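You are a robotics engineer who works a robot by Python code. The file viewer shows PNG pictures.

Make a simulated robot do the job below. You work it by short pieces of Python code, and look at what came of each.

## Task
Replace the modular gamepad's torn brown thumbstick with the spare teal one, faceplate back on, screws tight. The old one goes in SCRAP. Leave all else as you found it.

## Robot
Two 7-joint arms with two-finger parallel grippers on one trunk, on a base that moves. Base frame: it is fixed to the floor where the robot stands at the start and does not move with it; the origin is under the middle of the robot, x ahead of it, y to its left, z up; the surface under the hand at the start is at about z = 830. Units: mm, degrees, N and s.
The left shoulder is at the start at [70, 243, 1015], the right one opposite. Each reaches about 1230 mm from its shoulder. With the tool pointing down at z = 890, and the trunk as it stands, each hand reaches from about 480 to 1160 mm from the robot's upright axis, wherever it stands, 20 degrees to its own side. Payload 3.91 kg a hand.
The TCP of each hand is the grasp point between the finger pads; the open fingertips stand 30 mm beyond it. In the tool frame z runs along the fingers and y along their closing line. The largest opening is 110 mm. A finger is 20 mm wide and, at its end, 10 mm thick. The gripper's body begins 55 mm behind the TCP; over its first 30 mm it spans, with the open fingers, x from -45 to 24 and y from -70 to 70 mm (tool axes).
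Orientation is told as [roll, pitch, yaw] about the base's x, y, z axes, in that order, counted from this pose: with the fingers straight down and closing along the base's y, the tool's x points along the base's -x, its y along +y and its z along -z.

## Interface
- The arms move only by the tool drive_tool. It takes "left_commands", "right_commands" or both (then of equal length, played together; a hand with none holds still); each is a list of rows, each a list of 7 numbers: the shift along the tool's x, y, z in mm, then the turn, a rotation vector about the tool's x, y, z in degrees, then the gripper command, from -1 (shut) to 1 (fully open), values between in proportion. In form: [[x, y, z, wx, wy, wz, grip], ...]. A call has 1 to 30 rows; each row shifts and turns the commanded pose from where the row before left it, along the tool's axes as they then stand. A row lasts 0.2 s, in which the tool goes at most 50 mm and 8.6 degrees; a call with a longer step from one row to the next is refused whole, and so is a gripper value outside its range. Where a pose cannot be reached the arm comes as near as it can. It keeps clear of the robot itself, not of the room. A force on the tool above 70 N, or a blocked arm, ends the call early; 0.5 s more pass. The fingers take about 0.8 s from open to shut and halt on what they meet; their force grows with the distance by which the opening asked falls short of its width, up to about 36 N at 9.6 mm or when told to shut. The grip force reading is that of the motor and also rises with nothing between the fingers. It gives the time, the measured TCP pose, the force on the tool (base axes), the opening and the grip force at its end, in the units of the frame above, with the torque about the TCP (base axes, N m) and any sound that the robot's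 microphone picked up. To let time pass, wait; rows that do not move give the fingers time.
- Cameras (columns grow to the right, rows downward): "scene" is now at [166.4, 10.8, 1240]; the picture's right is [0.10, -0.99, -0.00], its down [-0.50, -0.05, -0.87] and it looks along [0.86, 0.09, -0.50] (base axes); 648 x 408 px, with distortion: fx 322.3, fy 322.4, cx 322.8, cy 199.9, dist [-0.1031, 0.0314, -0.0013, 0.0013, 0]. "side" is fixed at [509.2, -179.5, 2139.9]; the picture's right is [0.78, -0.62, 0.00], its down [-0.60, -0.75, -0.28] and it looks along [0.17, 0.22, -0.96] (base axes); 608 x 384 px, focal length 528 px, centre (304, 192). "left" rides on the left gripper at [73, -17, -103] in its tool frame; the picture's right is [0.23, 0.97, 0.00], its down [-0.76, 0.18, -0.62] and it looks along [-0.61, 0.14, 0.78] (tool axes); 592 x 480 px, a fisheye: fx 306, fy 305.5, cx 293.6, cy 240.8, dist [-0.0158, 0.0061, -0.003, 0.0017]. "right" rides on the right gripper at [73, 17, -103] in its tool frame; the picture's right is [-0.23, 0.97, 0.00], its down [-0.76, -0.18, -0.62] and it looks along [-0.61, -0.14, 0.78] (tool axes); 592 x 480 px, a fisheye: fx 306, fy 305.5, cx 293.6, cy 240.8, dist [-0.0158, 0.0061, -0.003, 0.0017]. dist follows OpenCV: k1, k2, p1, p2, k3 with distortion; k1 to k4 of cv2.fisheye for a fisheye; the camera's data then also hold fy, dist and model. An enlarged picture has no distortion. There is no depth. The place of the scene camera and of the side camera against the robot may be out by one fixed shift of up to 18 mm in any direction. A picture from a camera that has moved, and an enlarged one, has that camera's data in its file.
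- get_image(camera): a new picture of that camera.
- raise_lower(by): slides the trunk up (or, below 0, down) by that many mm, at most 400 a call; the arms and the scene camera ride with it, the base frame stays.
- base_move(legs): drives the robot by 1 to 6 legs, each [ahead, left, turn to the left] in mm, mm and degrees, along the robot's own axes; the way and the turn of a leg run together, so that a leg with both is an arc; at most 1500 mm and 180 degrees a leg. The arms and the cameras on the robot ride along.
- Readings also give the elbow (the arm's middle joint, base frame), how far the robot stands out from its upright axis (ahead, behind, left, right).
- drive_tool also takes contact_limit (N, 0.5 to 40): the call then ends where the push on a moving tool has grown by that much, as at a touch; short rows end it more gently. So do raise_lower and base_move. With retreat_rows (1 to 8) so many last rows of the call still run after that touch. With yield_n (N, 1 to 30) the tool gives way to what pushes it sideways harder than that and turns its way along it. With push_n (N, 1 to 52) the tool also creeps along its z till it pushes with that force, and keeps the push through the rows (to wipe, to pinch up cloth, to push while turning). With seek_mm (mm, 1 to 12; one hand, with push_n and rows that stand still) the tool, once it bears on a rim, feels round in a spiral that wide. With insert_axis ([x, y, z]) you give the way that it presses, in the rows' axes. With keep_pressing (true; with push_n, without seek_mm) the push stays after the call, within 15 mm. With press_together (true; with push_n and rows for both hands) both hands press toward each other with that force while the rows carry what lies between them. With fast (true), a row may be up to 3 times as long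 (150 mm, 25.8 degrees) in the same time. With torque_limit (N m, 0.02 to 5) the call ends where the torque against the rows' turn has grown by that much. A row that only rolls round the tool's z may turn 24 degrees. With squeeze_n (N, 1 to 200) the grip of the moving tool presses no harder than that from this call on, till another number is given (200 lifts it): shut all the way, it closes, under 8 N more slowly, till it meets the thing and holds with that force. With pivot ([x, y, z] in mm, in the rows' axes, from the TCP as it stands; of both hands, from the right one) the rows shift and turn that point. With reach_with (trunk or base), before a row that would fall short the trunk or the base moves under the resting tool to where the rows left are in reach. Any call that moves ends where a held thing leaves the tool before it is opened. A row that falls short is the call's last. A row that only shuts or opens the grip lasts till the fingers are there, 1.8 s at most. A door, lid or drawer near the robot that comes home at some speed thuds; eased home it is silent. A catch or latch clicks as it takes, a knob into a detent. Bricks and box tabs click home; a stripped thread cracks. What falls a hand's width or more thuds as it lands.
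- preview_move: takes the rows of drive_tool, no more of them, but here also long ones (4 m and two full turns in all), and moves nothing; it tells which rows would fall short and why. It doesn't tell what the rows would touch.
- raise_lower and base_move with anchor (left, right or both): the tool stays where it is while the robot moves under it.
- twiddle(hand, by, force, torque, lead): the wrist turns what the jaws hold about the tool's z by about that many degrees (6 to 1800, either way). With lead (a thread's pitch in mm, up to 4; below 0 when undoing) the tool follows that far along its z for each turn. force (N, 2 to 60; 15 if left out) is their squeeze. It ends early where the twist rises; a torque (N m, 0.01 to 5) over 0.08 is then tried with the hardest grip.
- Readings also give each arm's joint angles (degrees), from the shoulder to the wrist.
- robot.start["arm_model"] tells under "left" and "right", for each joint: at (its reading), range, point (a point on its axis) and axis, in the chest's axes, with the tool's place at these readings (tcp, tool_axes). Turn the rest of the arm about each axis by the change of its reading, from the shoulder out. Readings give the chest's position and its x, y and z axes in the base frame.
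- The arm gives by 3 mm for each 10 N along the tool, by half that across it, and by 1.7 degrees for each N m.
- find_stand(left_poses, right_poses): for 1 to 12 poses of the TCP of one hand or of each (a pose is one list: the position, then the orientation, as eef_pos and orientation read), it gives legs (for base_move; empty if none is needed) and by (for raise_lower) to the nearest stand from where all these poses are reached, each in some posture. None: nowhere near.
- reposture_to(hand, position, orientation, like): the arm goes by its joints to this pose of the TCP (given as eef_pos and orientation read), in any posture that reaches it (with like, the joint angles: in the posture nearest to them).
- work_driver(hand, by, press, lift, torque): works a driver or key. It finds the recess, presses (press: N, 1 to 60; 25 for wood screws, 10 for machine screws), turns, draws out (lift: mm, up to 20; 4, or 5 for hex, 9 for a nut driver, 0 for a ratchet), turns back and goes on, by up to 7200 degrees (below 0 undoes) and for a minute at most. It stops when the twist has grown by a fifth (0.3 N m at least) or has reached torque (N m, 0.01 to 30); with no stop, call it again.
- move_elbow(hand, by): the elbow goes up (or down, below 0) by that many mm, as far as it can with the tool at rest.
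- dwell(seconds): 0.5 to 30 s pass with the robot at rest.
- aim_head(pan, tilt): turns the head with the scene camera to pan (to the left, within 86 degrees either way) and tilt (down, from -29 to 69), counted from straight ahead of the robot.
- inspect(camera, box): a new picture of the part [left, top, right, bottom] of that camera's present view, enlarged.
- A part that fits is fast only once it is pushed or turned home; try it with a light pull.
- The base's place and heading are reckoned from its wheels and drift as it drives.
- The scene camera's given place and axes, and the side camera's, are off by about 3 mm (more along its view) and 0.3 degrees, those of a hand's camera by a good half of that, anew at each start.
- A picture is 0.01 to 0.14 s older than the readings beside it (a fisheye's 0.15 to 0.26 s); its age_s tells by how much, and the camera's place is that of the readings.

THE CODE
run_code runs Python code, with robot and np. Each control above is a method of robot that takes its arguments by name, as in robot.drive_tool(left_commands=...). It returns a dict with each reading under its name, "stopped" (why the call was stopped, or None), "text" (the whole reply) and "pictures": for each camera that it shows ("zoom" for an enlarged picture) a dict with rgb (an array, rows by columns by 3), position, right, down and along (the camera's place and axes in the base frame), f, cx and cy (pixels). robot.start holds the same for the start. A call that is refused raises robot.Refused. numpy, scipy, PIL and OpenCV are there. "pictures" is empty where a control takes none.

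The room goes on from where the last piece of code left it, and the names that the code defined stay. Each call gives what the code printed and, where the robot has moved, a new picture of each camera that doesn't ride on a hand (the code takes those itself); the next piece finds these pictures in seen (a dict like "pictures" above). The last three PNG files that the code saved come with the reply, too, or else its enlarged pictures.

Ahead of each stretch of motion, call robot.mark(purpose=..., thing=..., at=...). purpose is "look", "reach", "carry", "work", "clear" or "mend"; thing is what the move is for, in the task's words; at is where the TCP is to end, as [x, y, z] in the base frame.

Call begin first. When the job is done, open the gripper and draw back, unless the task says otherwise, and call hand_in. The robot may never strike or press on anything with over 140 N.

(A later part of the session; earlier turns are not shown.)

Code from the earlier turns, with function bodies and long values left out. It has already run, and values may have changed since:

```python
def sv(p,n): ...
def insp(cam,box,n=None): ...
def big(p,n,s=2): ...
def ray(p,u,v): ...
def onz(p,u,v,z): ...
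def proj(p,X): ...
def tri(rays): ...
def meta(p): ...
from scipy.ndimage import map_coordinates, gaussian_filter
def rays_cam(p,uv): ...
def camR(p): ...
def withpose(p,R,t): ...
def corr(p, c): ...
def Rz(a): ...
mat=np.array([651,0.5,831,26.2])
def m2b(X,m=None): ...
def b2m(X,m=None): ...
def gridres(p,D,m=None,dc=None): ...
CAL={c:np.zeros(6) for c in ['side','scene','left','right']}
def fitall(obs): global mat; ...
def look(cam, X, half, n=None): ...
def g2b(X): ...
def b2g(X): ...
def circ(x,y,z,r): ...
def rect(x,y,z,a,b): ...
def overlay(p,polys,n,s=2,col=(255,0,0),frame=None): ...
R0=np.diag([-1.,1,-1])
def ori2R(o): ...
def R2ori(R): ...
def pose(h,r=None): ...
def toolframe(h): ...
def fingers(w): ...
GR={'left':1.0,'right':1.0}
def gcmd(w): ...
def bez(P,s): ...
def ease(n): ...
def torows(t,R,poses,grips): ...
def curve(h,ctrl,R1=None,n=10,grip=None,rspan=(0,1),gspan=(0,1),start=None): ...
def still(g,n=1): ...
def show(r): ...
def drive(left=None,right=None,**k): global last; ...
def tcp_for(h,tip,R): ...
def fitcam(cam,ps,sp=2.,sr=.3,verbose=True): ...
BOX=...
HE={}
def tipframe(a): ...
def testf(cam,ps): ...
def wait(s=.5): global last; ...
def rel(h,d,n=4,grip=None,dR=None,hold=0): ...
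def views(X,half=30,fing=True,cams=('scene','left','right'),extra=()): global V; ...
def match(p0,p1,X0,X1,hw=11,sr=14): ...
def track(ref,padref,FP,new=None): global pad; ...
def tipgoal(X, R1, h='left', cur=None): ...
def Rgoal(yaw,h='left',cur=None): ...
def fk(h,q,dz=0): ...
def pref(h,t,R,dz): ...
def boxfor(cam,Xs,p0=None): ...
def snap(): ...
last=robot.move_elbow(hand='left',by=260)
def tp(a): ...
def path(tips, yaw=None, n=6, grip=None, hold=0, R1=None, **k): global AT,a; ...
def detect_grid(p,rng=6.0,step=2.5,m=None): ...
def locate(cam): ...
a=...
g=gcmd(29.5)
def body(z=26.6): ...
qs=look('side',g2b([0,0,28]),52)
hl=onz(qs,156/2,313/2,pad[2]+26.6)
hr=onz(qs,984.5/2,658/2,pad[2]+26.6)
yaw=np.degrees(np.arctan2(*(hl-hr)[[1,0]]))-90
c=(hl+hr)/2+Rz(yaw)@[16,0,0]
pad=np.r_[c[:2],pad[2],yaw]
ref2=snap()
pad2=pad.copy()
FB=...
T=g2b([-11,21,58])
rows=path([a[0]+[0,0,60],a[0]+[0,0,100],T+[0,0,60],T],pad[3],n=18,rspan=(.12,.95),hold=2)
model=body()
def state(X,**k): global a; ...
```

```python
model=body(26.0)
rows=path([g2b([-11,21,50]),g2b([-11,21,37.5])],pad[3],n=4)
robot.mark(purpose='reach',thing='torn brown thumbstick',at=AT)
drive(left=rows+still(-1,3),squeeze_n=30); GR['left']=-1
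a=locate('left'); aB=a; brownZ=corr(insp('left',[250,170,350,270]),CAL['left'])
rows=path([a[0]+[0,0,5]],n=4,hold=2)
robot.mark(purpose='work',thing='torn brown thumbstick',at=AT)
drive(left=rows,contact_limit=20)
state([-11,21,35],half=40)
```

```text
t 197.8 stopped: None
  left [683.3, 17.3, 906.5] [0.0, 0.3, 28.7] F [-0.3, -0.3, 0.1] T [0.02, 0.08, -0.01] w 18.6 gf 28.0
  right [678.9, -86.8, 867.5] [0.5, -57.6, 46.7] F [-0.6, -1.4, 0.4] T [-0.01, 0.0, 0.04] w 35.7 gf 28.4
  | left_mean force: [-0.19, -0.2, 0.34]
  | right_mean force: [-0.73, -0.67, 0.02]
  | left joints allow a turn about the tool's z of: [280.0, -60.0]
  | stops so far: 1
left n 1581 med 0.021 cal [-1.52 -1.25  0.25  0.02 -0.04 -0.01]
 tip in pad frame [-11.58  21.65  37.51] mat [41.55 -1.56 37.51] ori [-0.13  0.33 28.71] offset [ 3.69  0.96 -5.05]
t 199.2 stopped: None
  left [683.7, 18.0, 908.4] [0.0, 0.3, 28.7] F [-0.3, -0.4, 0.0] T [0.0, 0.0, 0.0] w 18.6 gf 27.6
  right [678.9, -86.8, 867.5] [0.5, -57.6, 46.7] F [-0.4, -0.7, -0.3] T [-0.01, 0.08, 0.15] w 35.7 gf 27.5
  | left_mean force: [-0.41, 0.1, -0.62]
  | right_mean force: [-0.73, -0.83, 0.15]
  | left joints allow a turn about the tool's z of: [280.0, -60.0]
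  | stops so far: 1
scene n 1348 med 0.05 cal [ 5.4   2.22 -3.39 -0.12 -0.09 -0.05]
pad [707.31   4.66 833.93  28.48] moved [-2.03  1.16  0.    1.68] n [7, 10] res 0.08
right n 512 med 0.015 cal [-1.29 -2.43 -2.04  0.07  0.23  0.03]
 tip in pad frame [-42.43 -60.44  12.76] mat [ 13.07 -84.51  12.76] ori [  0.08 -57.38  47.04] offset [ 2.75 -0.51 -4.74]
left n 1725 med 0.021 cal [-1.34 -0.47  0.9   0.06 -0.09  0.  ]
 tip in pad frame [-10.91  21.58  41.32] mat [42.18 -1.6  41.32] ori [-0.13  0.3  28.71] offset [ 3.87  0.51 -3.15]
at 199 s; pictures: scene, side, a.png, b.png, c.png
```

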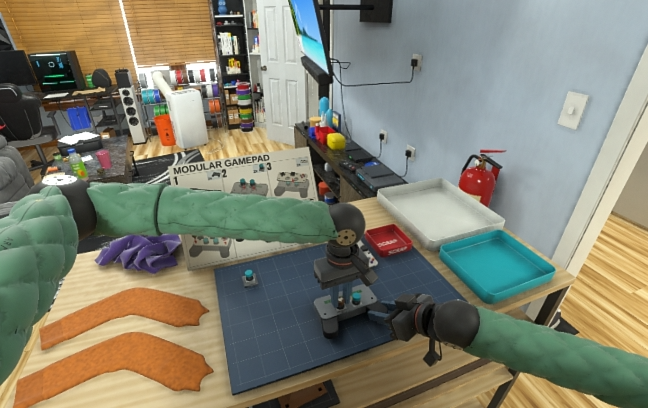

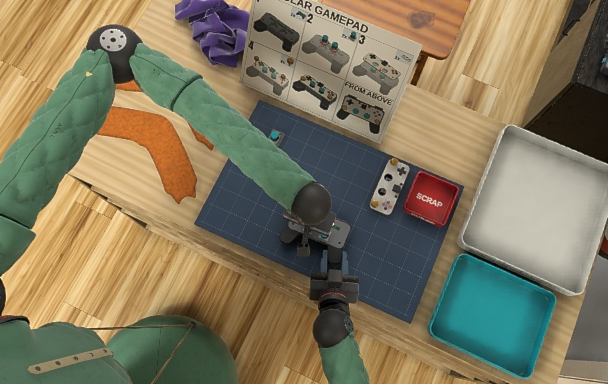

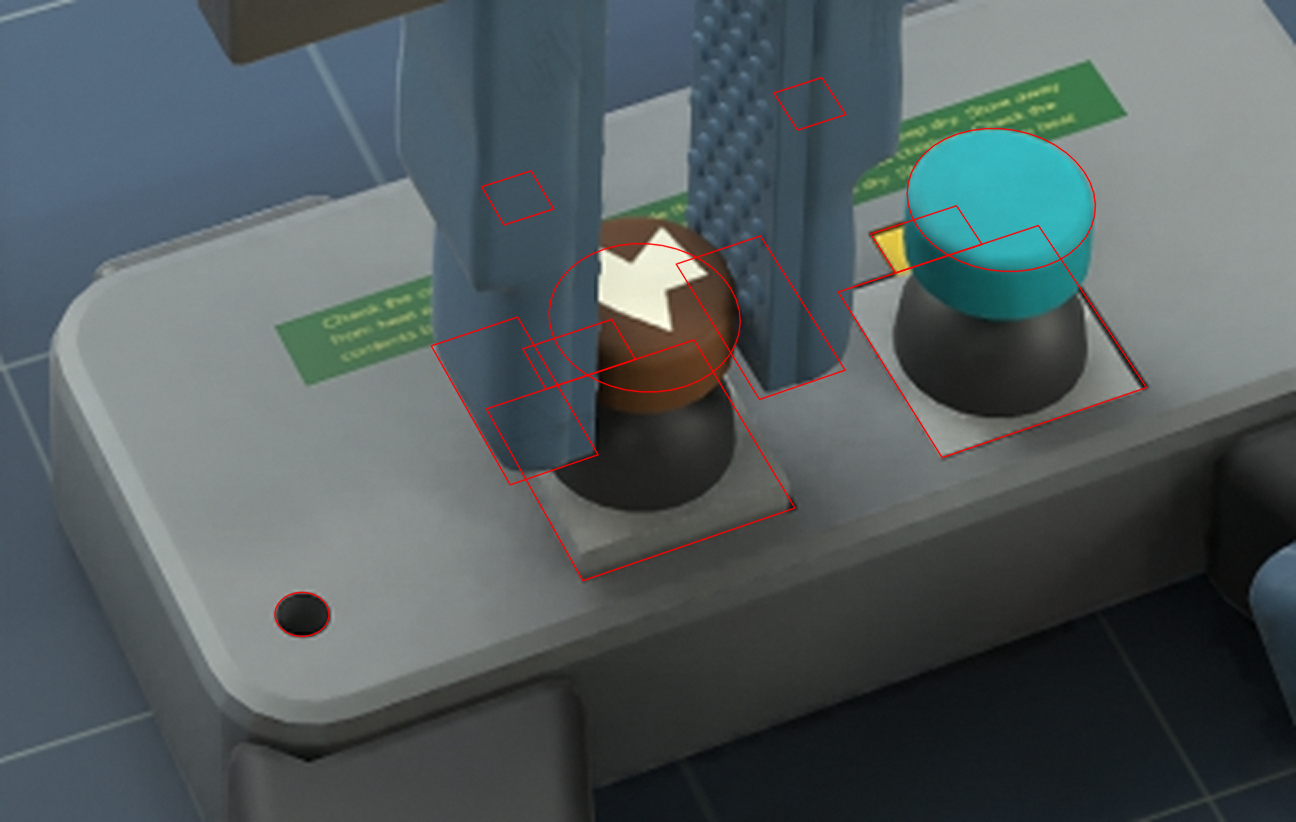

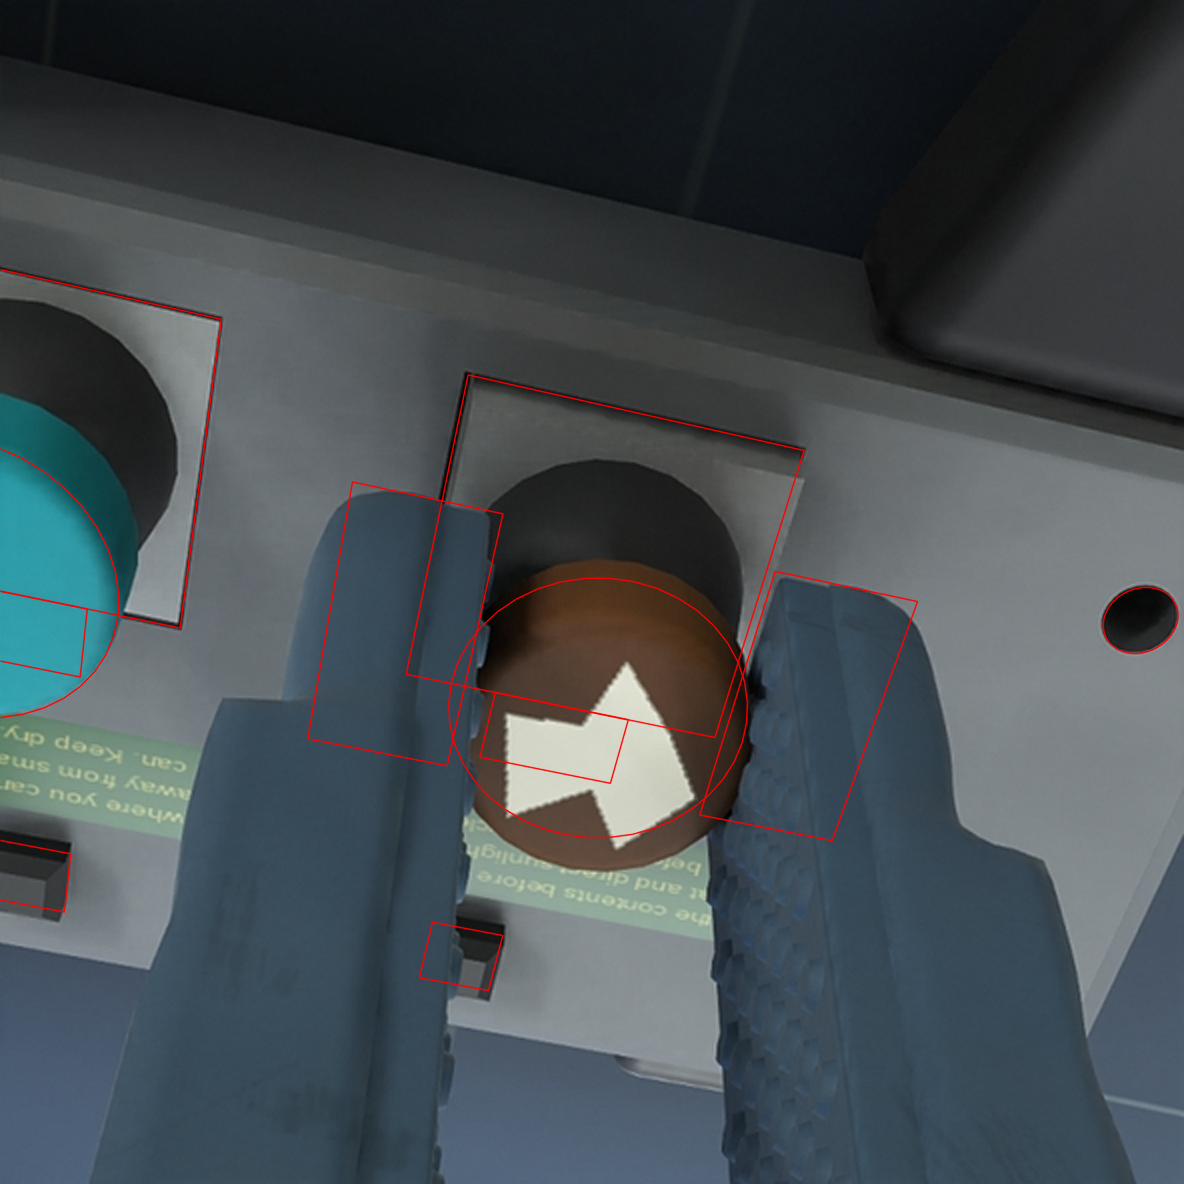

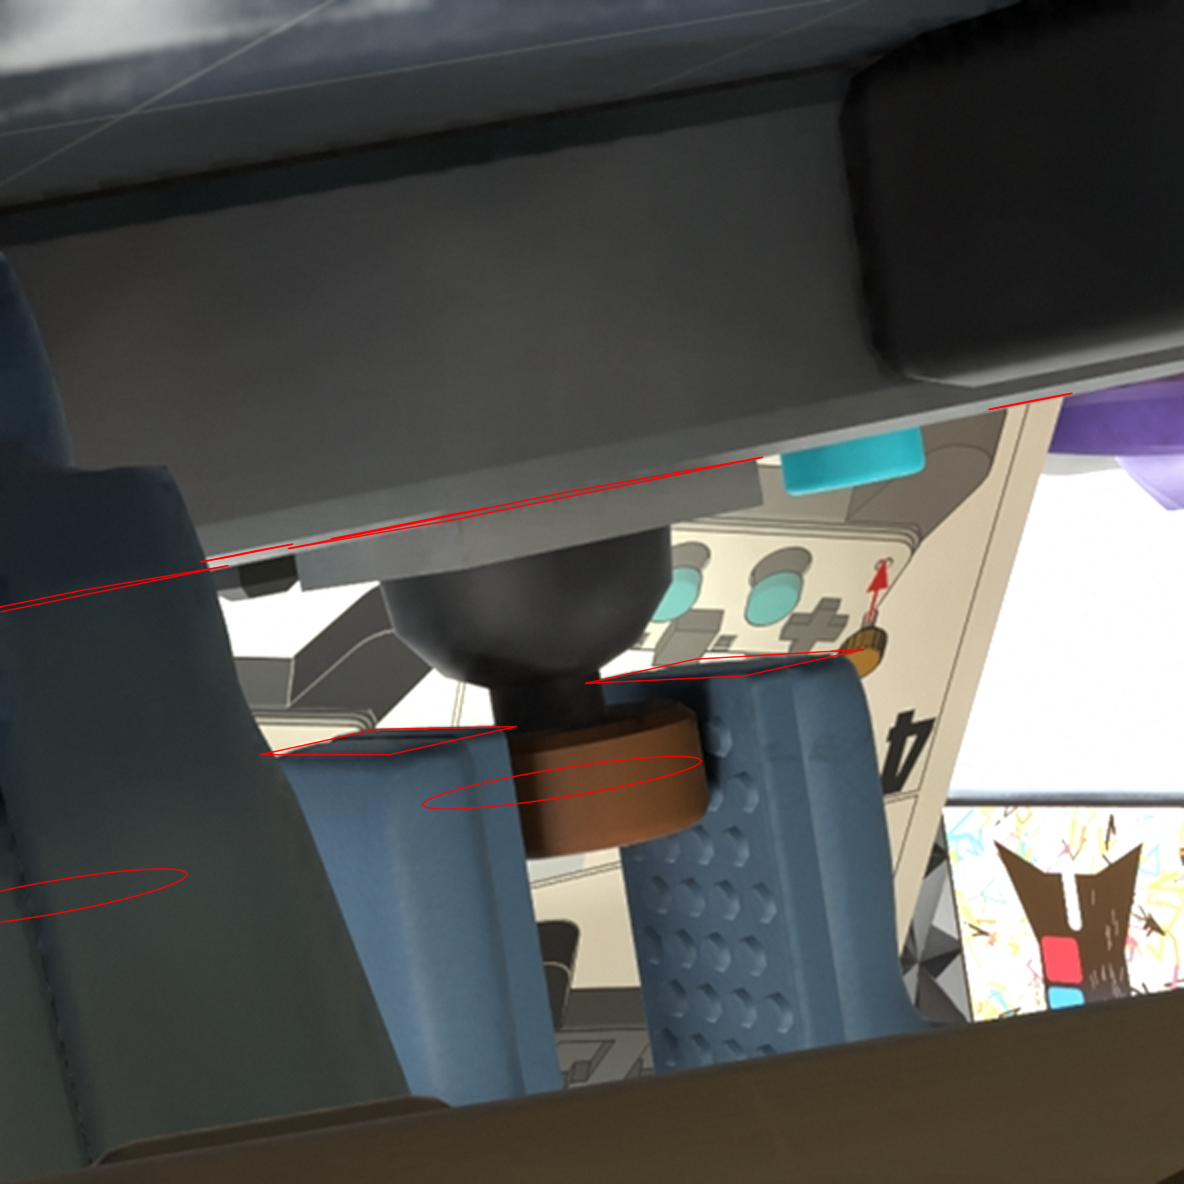

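```python
S=np.array([234,-243,0.])
rows=path([a[0]+[0,0,13]],n=3)
rows+=path([a[0]+[0,0,55],a[0]+[0,0,75],m2b(S+[0,0,125]),m2b(S+[0,0,90]),m2b(S+[0,0,33])],mat[3],n=16)
pv=robot.preview_move(left_commands=rows)['text']; print(pv)
if 'every row is in reach' in pv:
    robot.mark(purpose='carry',thing='torn brown thumbstick to SCRAP',at=AT)
    r=drive(left=rows); print(last['left_elbow'])
    if not r['stopped']:
        drive(left=[[0,0,1.5,0,0,0,-1]]*7,contact_limit=2.5)
        wait(.5); a=locate('left')
look('scene',m2b(S+[0,0,15]),70,'a.png'); q=look('left',m2b(S+[0,0,15]),60,'b.png')
track(ref2,pad2,FB); qs=look('side',g2b([0,10,28]),40); overlay(qs,model,'c.png')
```

```text
every row is in reach
t 204.0 stopped: None
  left [963.8, -111.1, 903.3] [0.1, -0.5, 26.7] F [0.6, 0.0, 0.6] T [0.0, 0.0, -0.01] w 18.6 gf 27.6
  right [679.0, -86.8, 867.5] [0.5, -57.6, 46.8] F [-1.1, -0.9, 0.1] T [0.06, 0.08, 0.24] w 35.7 gf 27.5
  | left joints allow a turn about the tool's z of: [240.0, -90.0]
  | stops so far: 1
[608.7, 247.3, 1173.0]
t 205.9 stopped: stopped in row 7 (left hand): the force on the tool changed by as much as was asked; the commanded pose now lies on the row's line, as far along as the tool got
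  left [964.3, -113.3, 895.5] [0.2, -0.5, 26.7] F [0.3, 0.4, 0.1] T [0.02, 0.02, -0.03] w 18.6 gf 27.4
  right [678.9, -86.9, 867.5] [0.3, -57.6, 46.9] F [0.0, 0.3, -0.4] T [0.0, 0.01, 0.11] w 35.7 gf 27.7
  | left joints allow a turn about the tool's z of: [240.0, -90.0]
  | stops so far: 1
  | stopped in row 7 (left hand): the force on the tool changed by as much as was asked; the commanded pose now lies on the row's line, as far along as the tool got
t 206.5 stopped: None
  left [964.3, -113.2, 895.5] [0.2, -0.5, 26.7] F [-0.1, 0.9, 0.0] T [0.0, 0.01, 0.02] w 18.6 gf 27.2
  right [679.0, -86.9, 867.5] [0.3, -57.6, 46.9] F [-0.4, -1.0, -0.1] T [-0.06, -0.02, -0.08] w 35.7 gf 28.1
  | left_mean force: [0.06, 0.11, 0.35]
  | right_mean force: [-0.54, -0.67, 0.01]
  | stops so far: 1
left n 618 med 0.022 cal [-0.58  0.04 -0.29  0.01 -0.15  0.01]
 tip in pad frame [ 173.58 -226.22   27.91] mat [ 233.85 -243.89   27.91] ori [-0.08 -0.4  26.7 ] offset [ 3.26  1.56 -3.66]
scene n 1624 med 0.051 cal [ 5.49  2.39 -3.39 -0.11 -0.09 -0.06]
pad [707.39   4.58 833.93  28.48] moved [-1.95  1.08  0.    1.68] n [14, 14] res 0.07
at 206 s; pictures: scene, side, a.png, b.png, c.png
```

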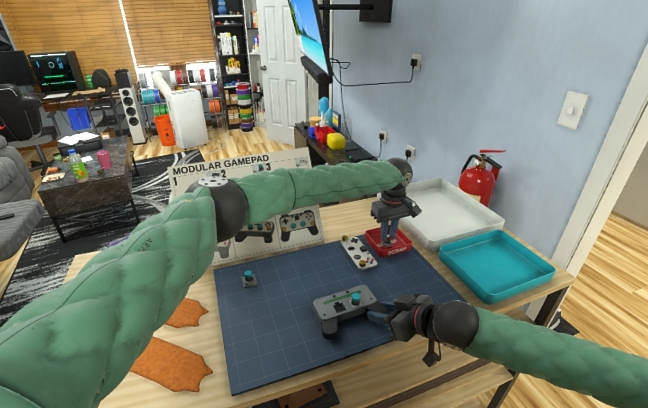

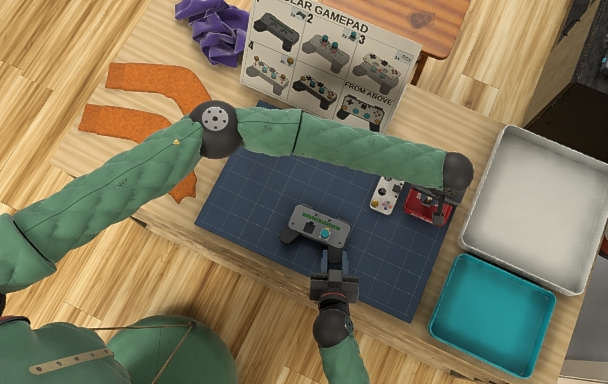

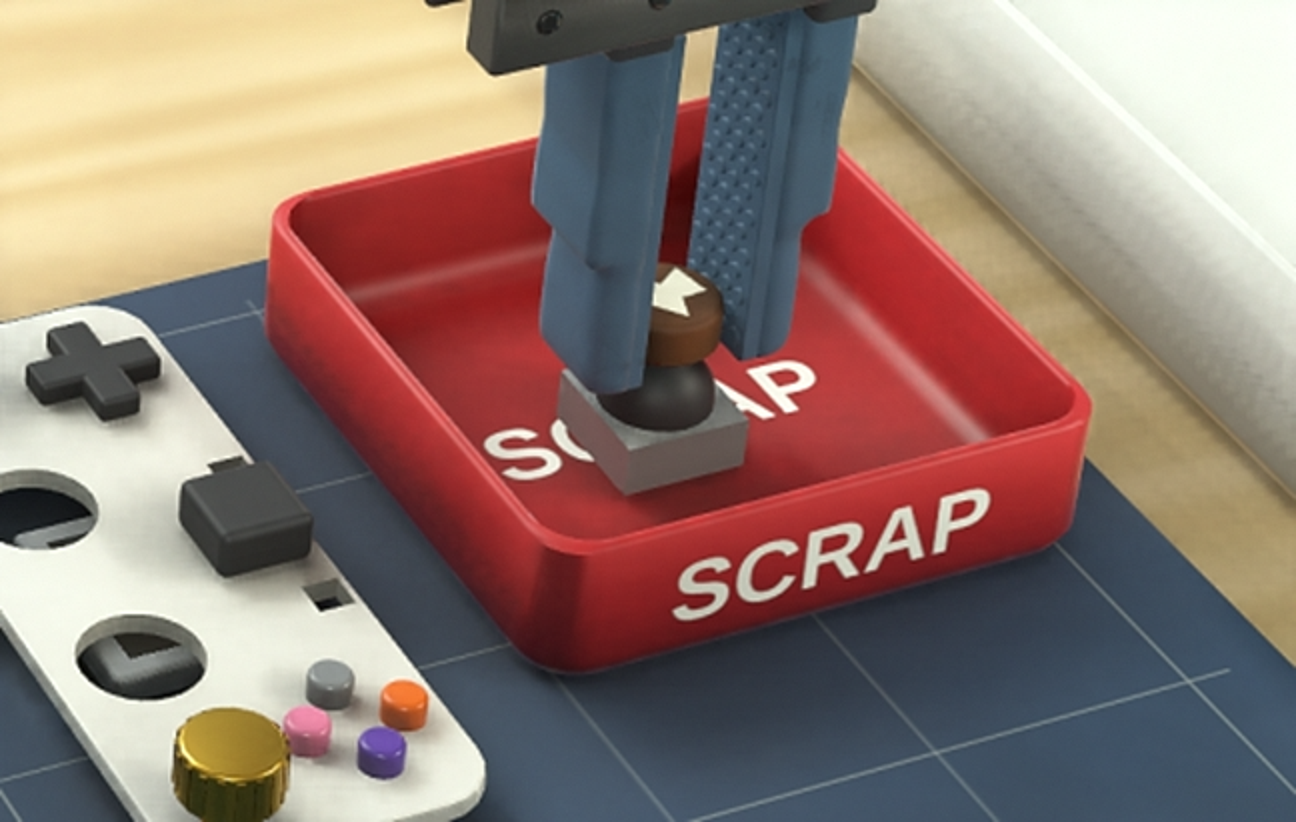

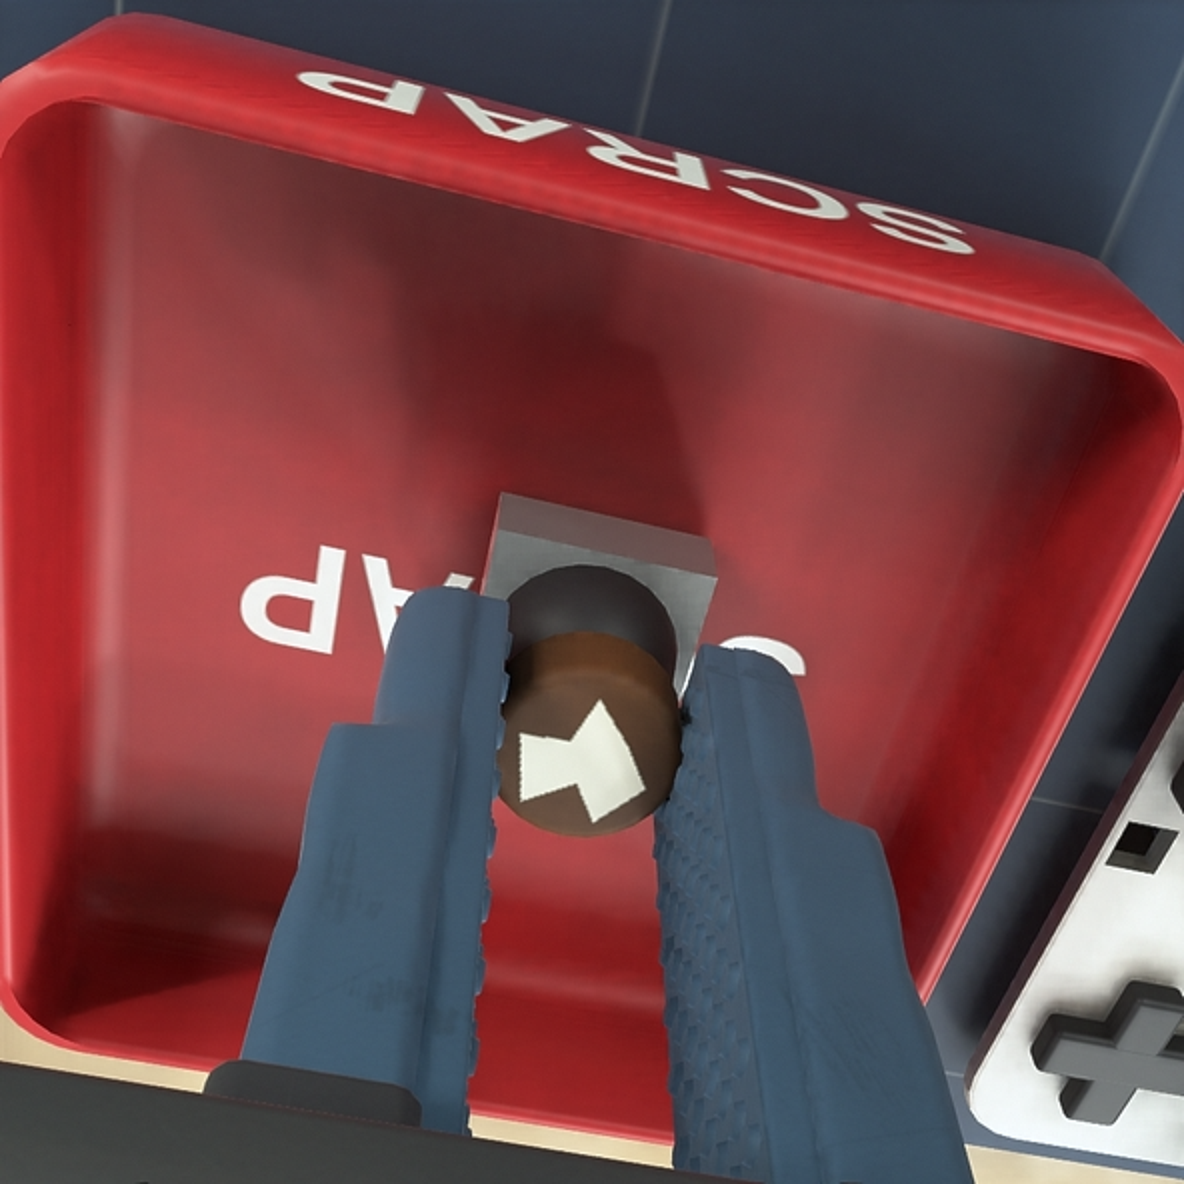

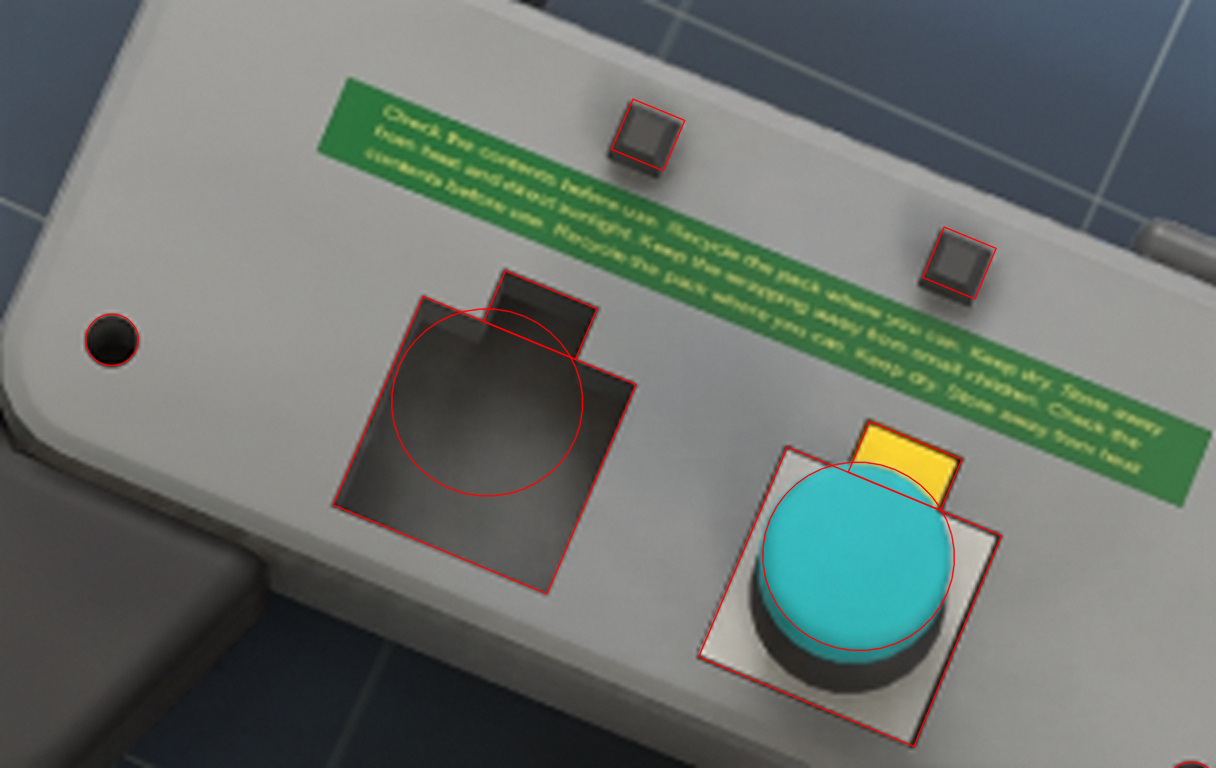

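```python
g=gcmd(30)
robot.mark(purpose='clear',thing='torn brown thumbstick',at=list(pose('left')[0]))
drive(left=still(g,1))
SP=np.array([227.3,180.15,0])
rows=path([a[0]+[0,0,60],a[0]+[0,0,80],m2b(SP+[0,0,115]),m2b(SP+[0,0,46])],mat[3],n=17,hold=2)
robot.mark(purpose='reach',thing='spare teal thumbstick',at=AT)
drive(left=rows); print(last['left_elbow'])
a=locate('left'); locate('scene')
def stick(x,y,z0): return [rect(x,y,z0+z,12,12) for z in (0,12)]+[rect(x+15,y,z0+12,3,5)]+[circ(x,y,z0+z,9.9) for z in (25.9,33.3)]
q1=look('scene',m2b(SP+[0,0,25]),30); overlay(q1,stick(SP[0],SP[1],1.7),'a.png',frame=m2b)
q2=look('left',m2b(SP+[0,0,25]),30); overlay(q2,stick(SP[0],SP[1],1.7),'b.png',frame=m2b)
```

```text
t 207.2 stopped: None
  left [963.5, -111.8, 896.0] [0.2, -0.5, 26.7] F [-0.6, 0.2, 0.3] T [-0.03, 0.0, -0.05] w 30.2 gf 0.1
  right [678.9, -86.9, 867.5] [0.3, -57.6, 46.9] F [-0.8, -1.9, -0.5] T [-0.06, -0.07, -0.18] w 35.7 gf 28.0
  | left_mean force: [-0.09, 0.11, -0.34]
  | right_mean force: [-0.67, -0.44, 0.12]
  | left joints allow a turn about the tool's z of: [240.0, -90.0]
  | stops so far: 1
t 211.7 stopped: None
  left [768.3, 262.0, 912.8] [0.2, 0.0, 26.6] F [0.4, -0.5, -0.4] T [0.01, 0.02, 0.03] w 30.2 gf 0.2
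  right [678.6, -86.0, 866.6] [0.2, -57.5, 46.7] F [0.4, -1.1, -1.0] T [-0.07, -0.09, -0.15] w 35.7 gf 27.1
  | left_mean force: [0.08, -0.17, 0.14]
  | right_mean force: [-0.9, -1.13, -0.11]
  | left joints allow a turn about the tool's z of: [250.0, -90.0]
  | stops so far: 1
[439.3, 636.8, 1193.1]
left n 1531 med 0.021 cal [-0.97  0.84 -0.7  -0.04  0.03  0.05]
 tip in pad frame [181.   198.18  46.82] mat [228.85 180.45  46.82] ori [ 0.13  0.12 26.7 ] offset [ 3.73  3.   -2.05]
scene n 1625 med 0.051 cal [ 5.49  2.44 -3.47 -0.11 -0.09 -0.06]
at 212 s; pictures: scene, side, a.png, b.png
```

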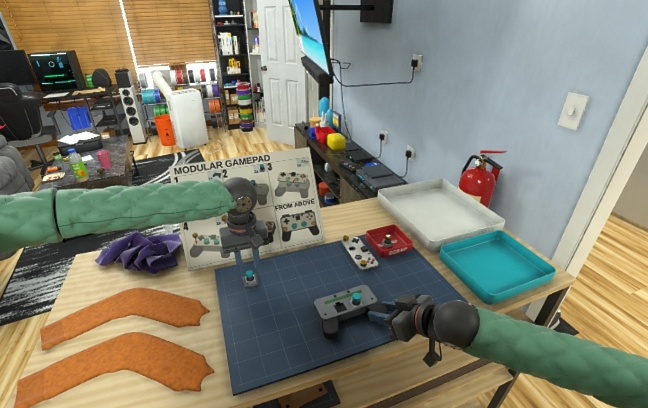

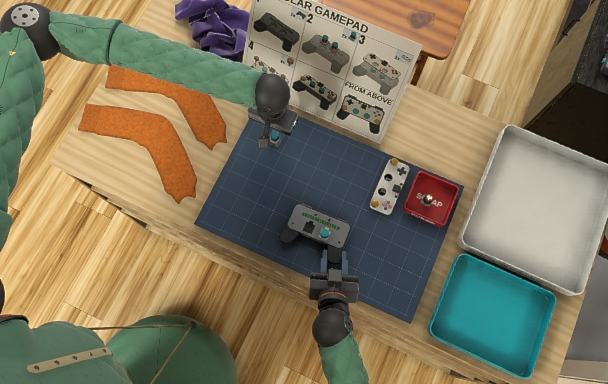

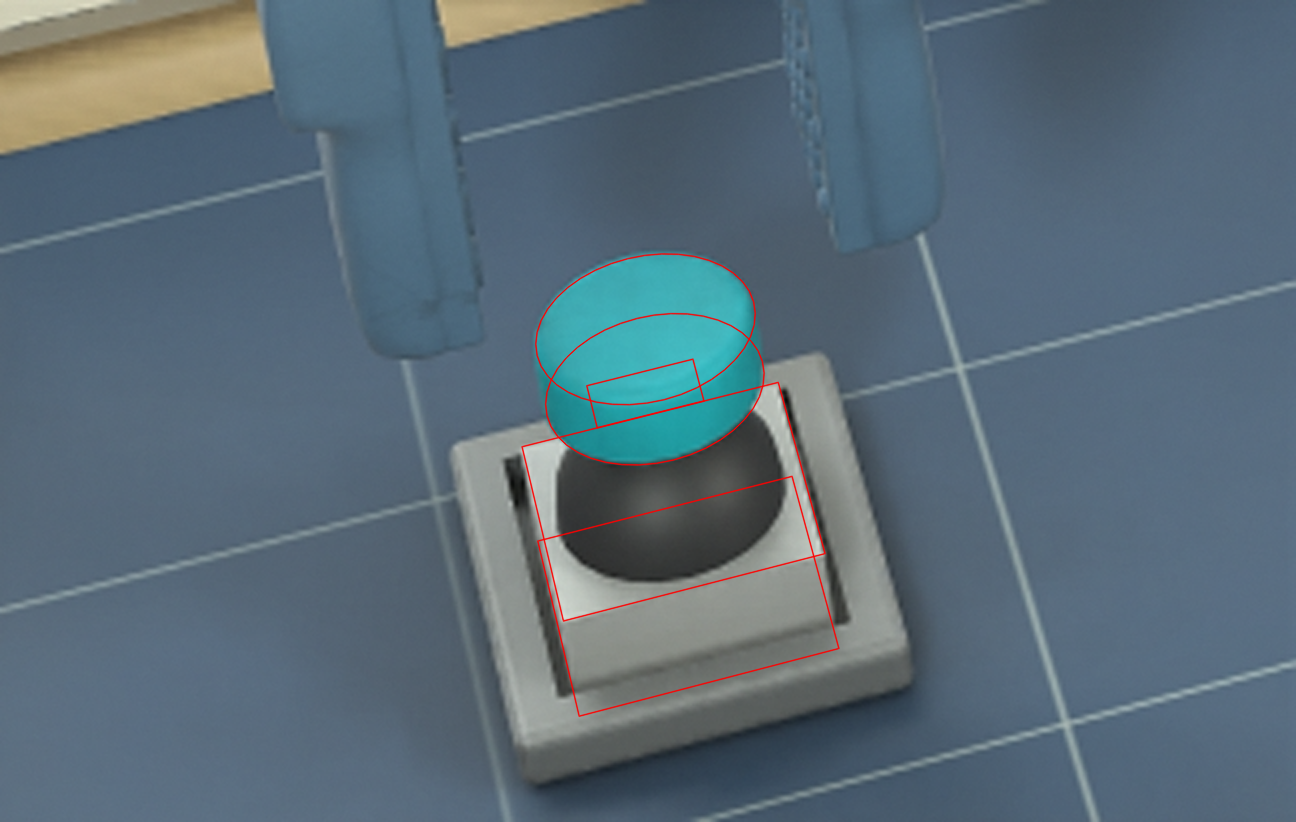

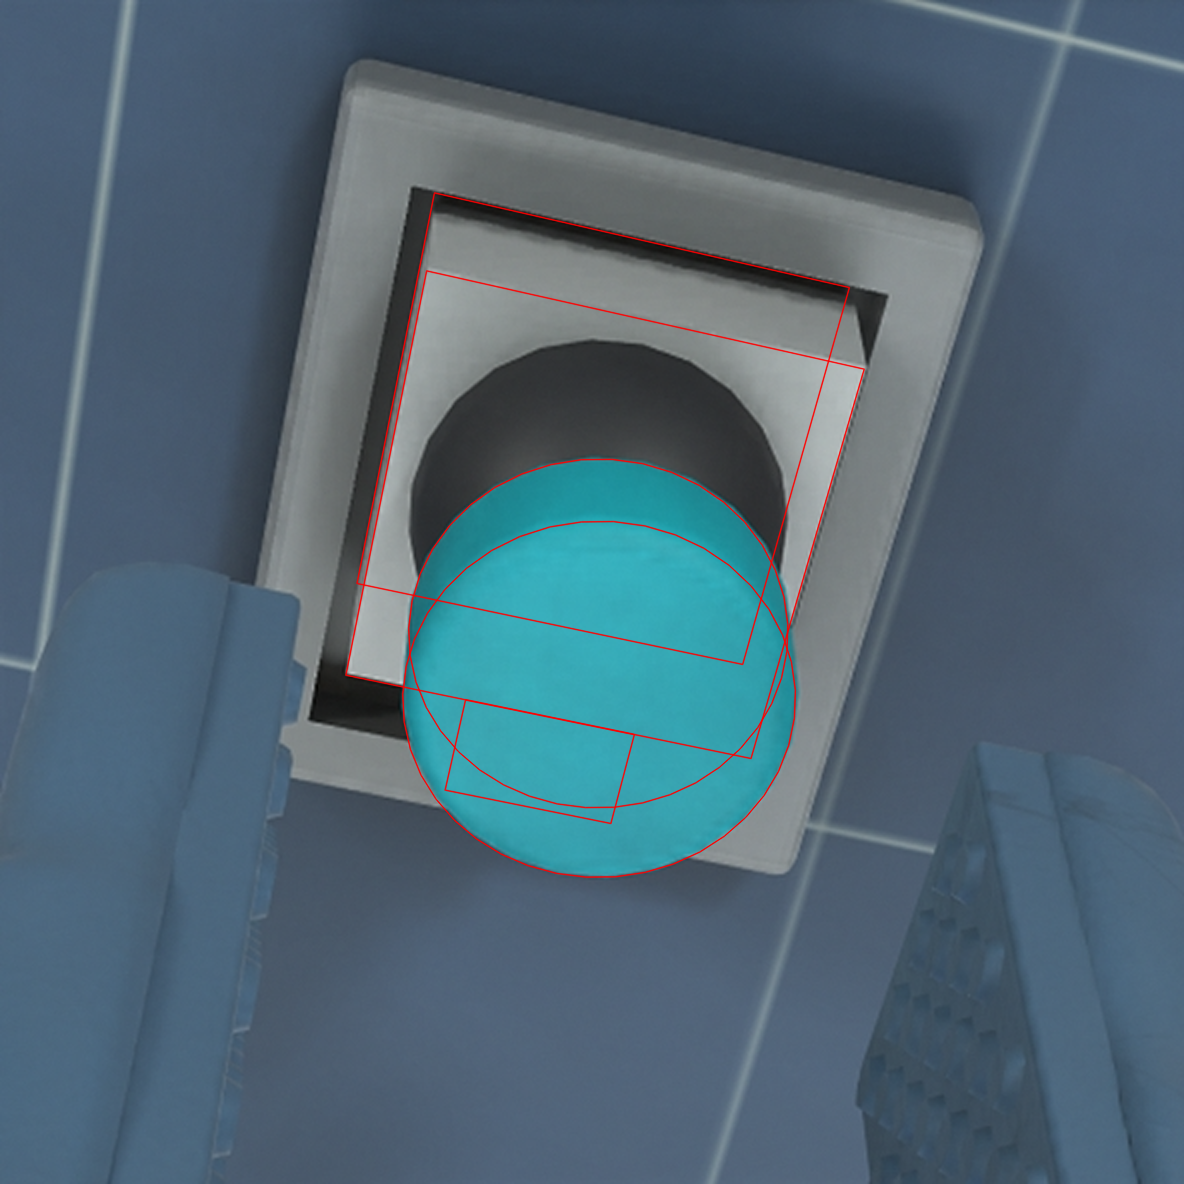

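```python
track(ref2,pad2,FB)
rows=path([m2b(SP+[0,0,38]),m2b(SP+[0,0,25.2])],mat[3],n=4)
robot.mark(purpose='reach',thing='spare teal thumbstick',at=AT)
drive(left=rows+still(-1,2),squeeze_n=30); GR['left']=-1
a=locate('left')
if 17<last['left_grip_width']<20.5:
    T=g2b([-11,21,53])
    rows=path([a[0]+[0,0,40],a[0]+[0,0,65],T+[0,0,50],T+[0,0,30],T],pad[3],n=15,hold=3)
    robot.mark(purpose='carry',thing='spare teal thumbstick',at=AT)
    drive(left=rows)
    track(ref2,pad2,FB); locate('right'); a=locate('left')
    def heldstick(dx=0,dy=0,dz=0,dyaw=0):
        Rs=a[1]@R0@Rz(dyaw); return [b2g((L+[dx,dy,dz])@Rs.T+a[0]) for L in stick(0,0,-23.5)]
    views([-11,21,33],half=28,fing=False,extra=heldstick())
```

```text
scene n 1624 med 0.052 cal [ 5.49  2.44 -3.47 -0.11 -0.09 -0.06]
pad [707.37   5.65 833.93  28.49] moved [-1.97  2.15  0.    1.7 ] n [14, 14] res 0.09
t 213.9 stopped: None
  left [765.5, 262.0, 891.4] [0.1, -0.1, 26.6] F [0.0, -0.5, 1.0] T [0.0, -0.01, -0.04] w 18.3 gf 28.0
  right [678.6, -86.0, 866.7] [0.2, -57.5, 46.7] F [0.0, -0.2, -0.7] T [0.03, 0.04, 0.08] w 35.7 gf 27.2
  | left_mean force: [0.24, -0.18, 1.15]
  | right_mean force: [-0.18, -0.55, 0.0]
  | left joints allow a turn about the tool's z of: [250.0, -90.0]
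  | stops so far: 1
left n 1427 med 0.028 cal [-1.23  0.15 -0.28 -0.09  0.06  0.16]
 tip in pad frame [177.24 196.06  24.45] mat [225.57 179.22  24.45] ori [ 0.09 -0.04 26.71] offset [ 4.09  0.44 -3.01]
t 218.3 stopped: None
  left [685.7, 20.0, 921.5] [0.0, 0.0, 28.7] F [0.0, 0.0, -0.2] T [-0.01, 0.02, 0.01] w 18.3 gf 28.5
  right [678.8, -86.4, 866.6] [0.3, -57.7, 47.0] F [-0.3, 1.9, 0.7] T [0.0, -0.03, 0.08] w 35.7 gf 27.5
  | left_mean force: [0.03, -0.09, -0.23]
  | right_mean force: [-0.07, 2.43, 0.75]
  | left joints allow a turn about the tool's z of: [280.0, -60.0]
  | stops so far: 1
scene n 1401 med 0.05 cal [ 5.5   2.23 -3.37 -0.12 -0.09 -0.05]
pad [707.32   5.32 833.93  28.6 ] moved [-2.02  1.82  0.    1.8 ] n [8, 12] res 0.09
right n 541 med 0.016 cal [-1.3  -2.43 -2.04  0.07  0.24  0.03]
 tip in pad frame [-42.4  -60.46  12.73] mat [ 13.54 -84.03  12.73] ori [ -0.02 -57.44  47.2 ] offset [ 3.06 -0.31 -3.91]
left n 2069 med 0.021 cal [-2.18 -2.61 -0.32  0.01 -0.14  0.09]
 tip in pad frame [-9.   21.44 52.74] mat [44.35 -1.12 52.74] ori [-0.12  0.08 28.7 ] offset [ 3.46 -0.16 -4.83]
at 218 s; pictures: scene, side, a.png, b.png, c.png
```

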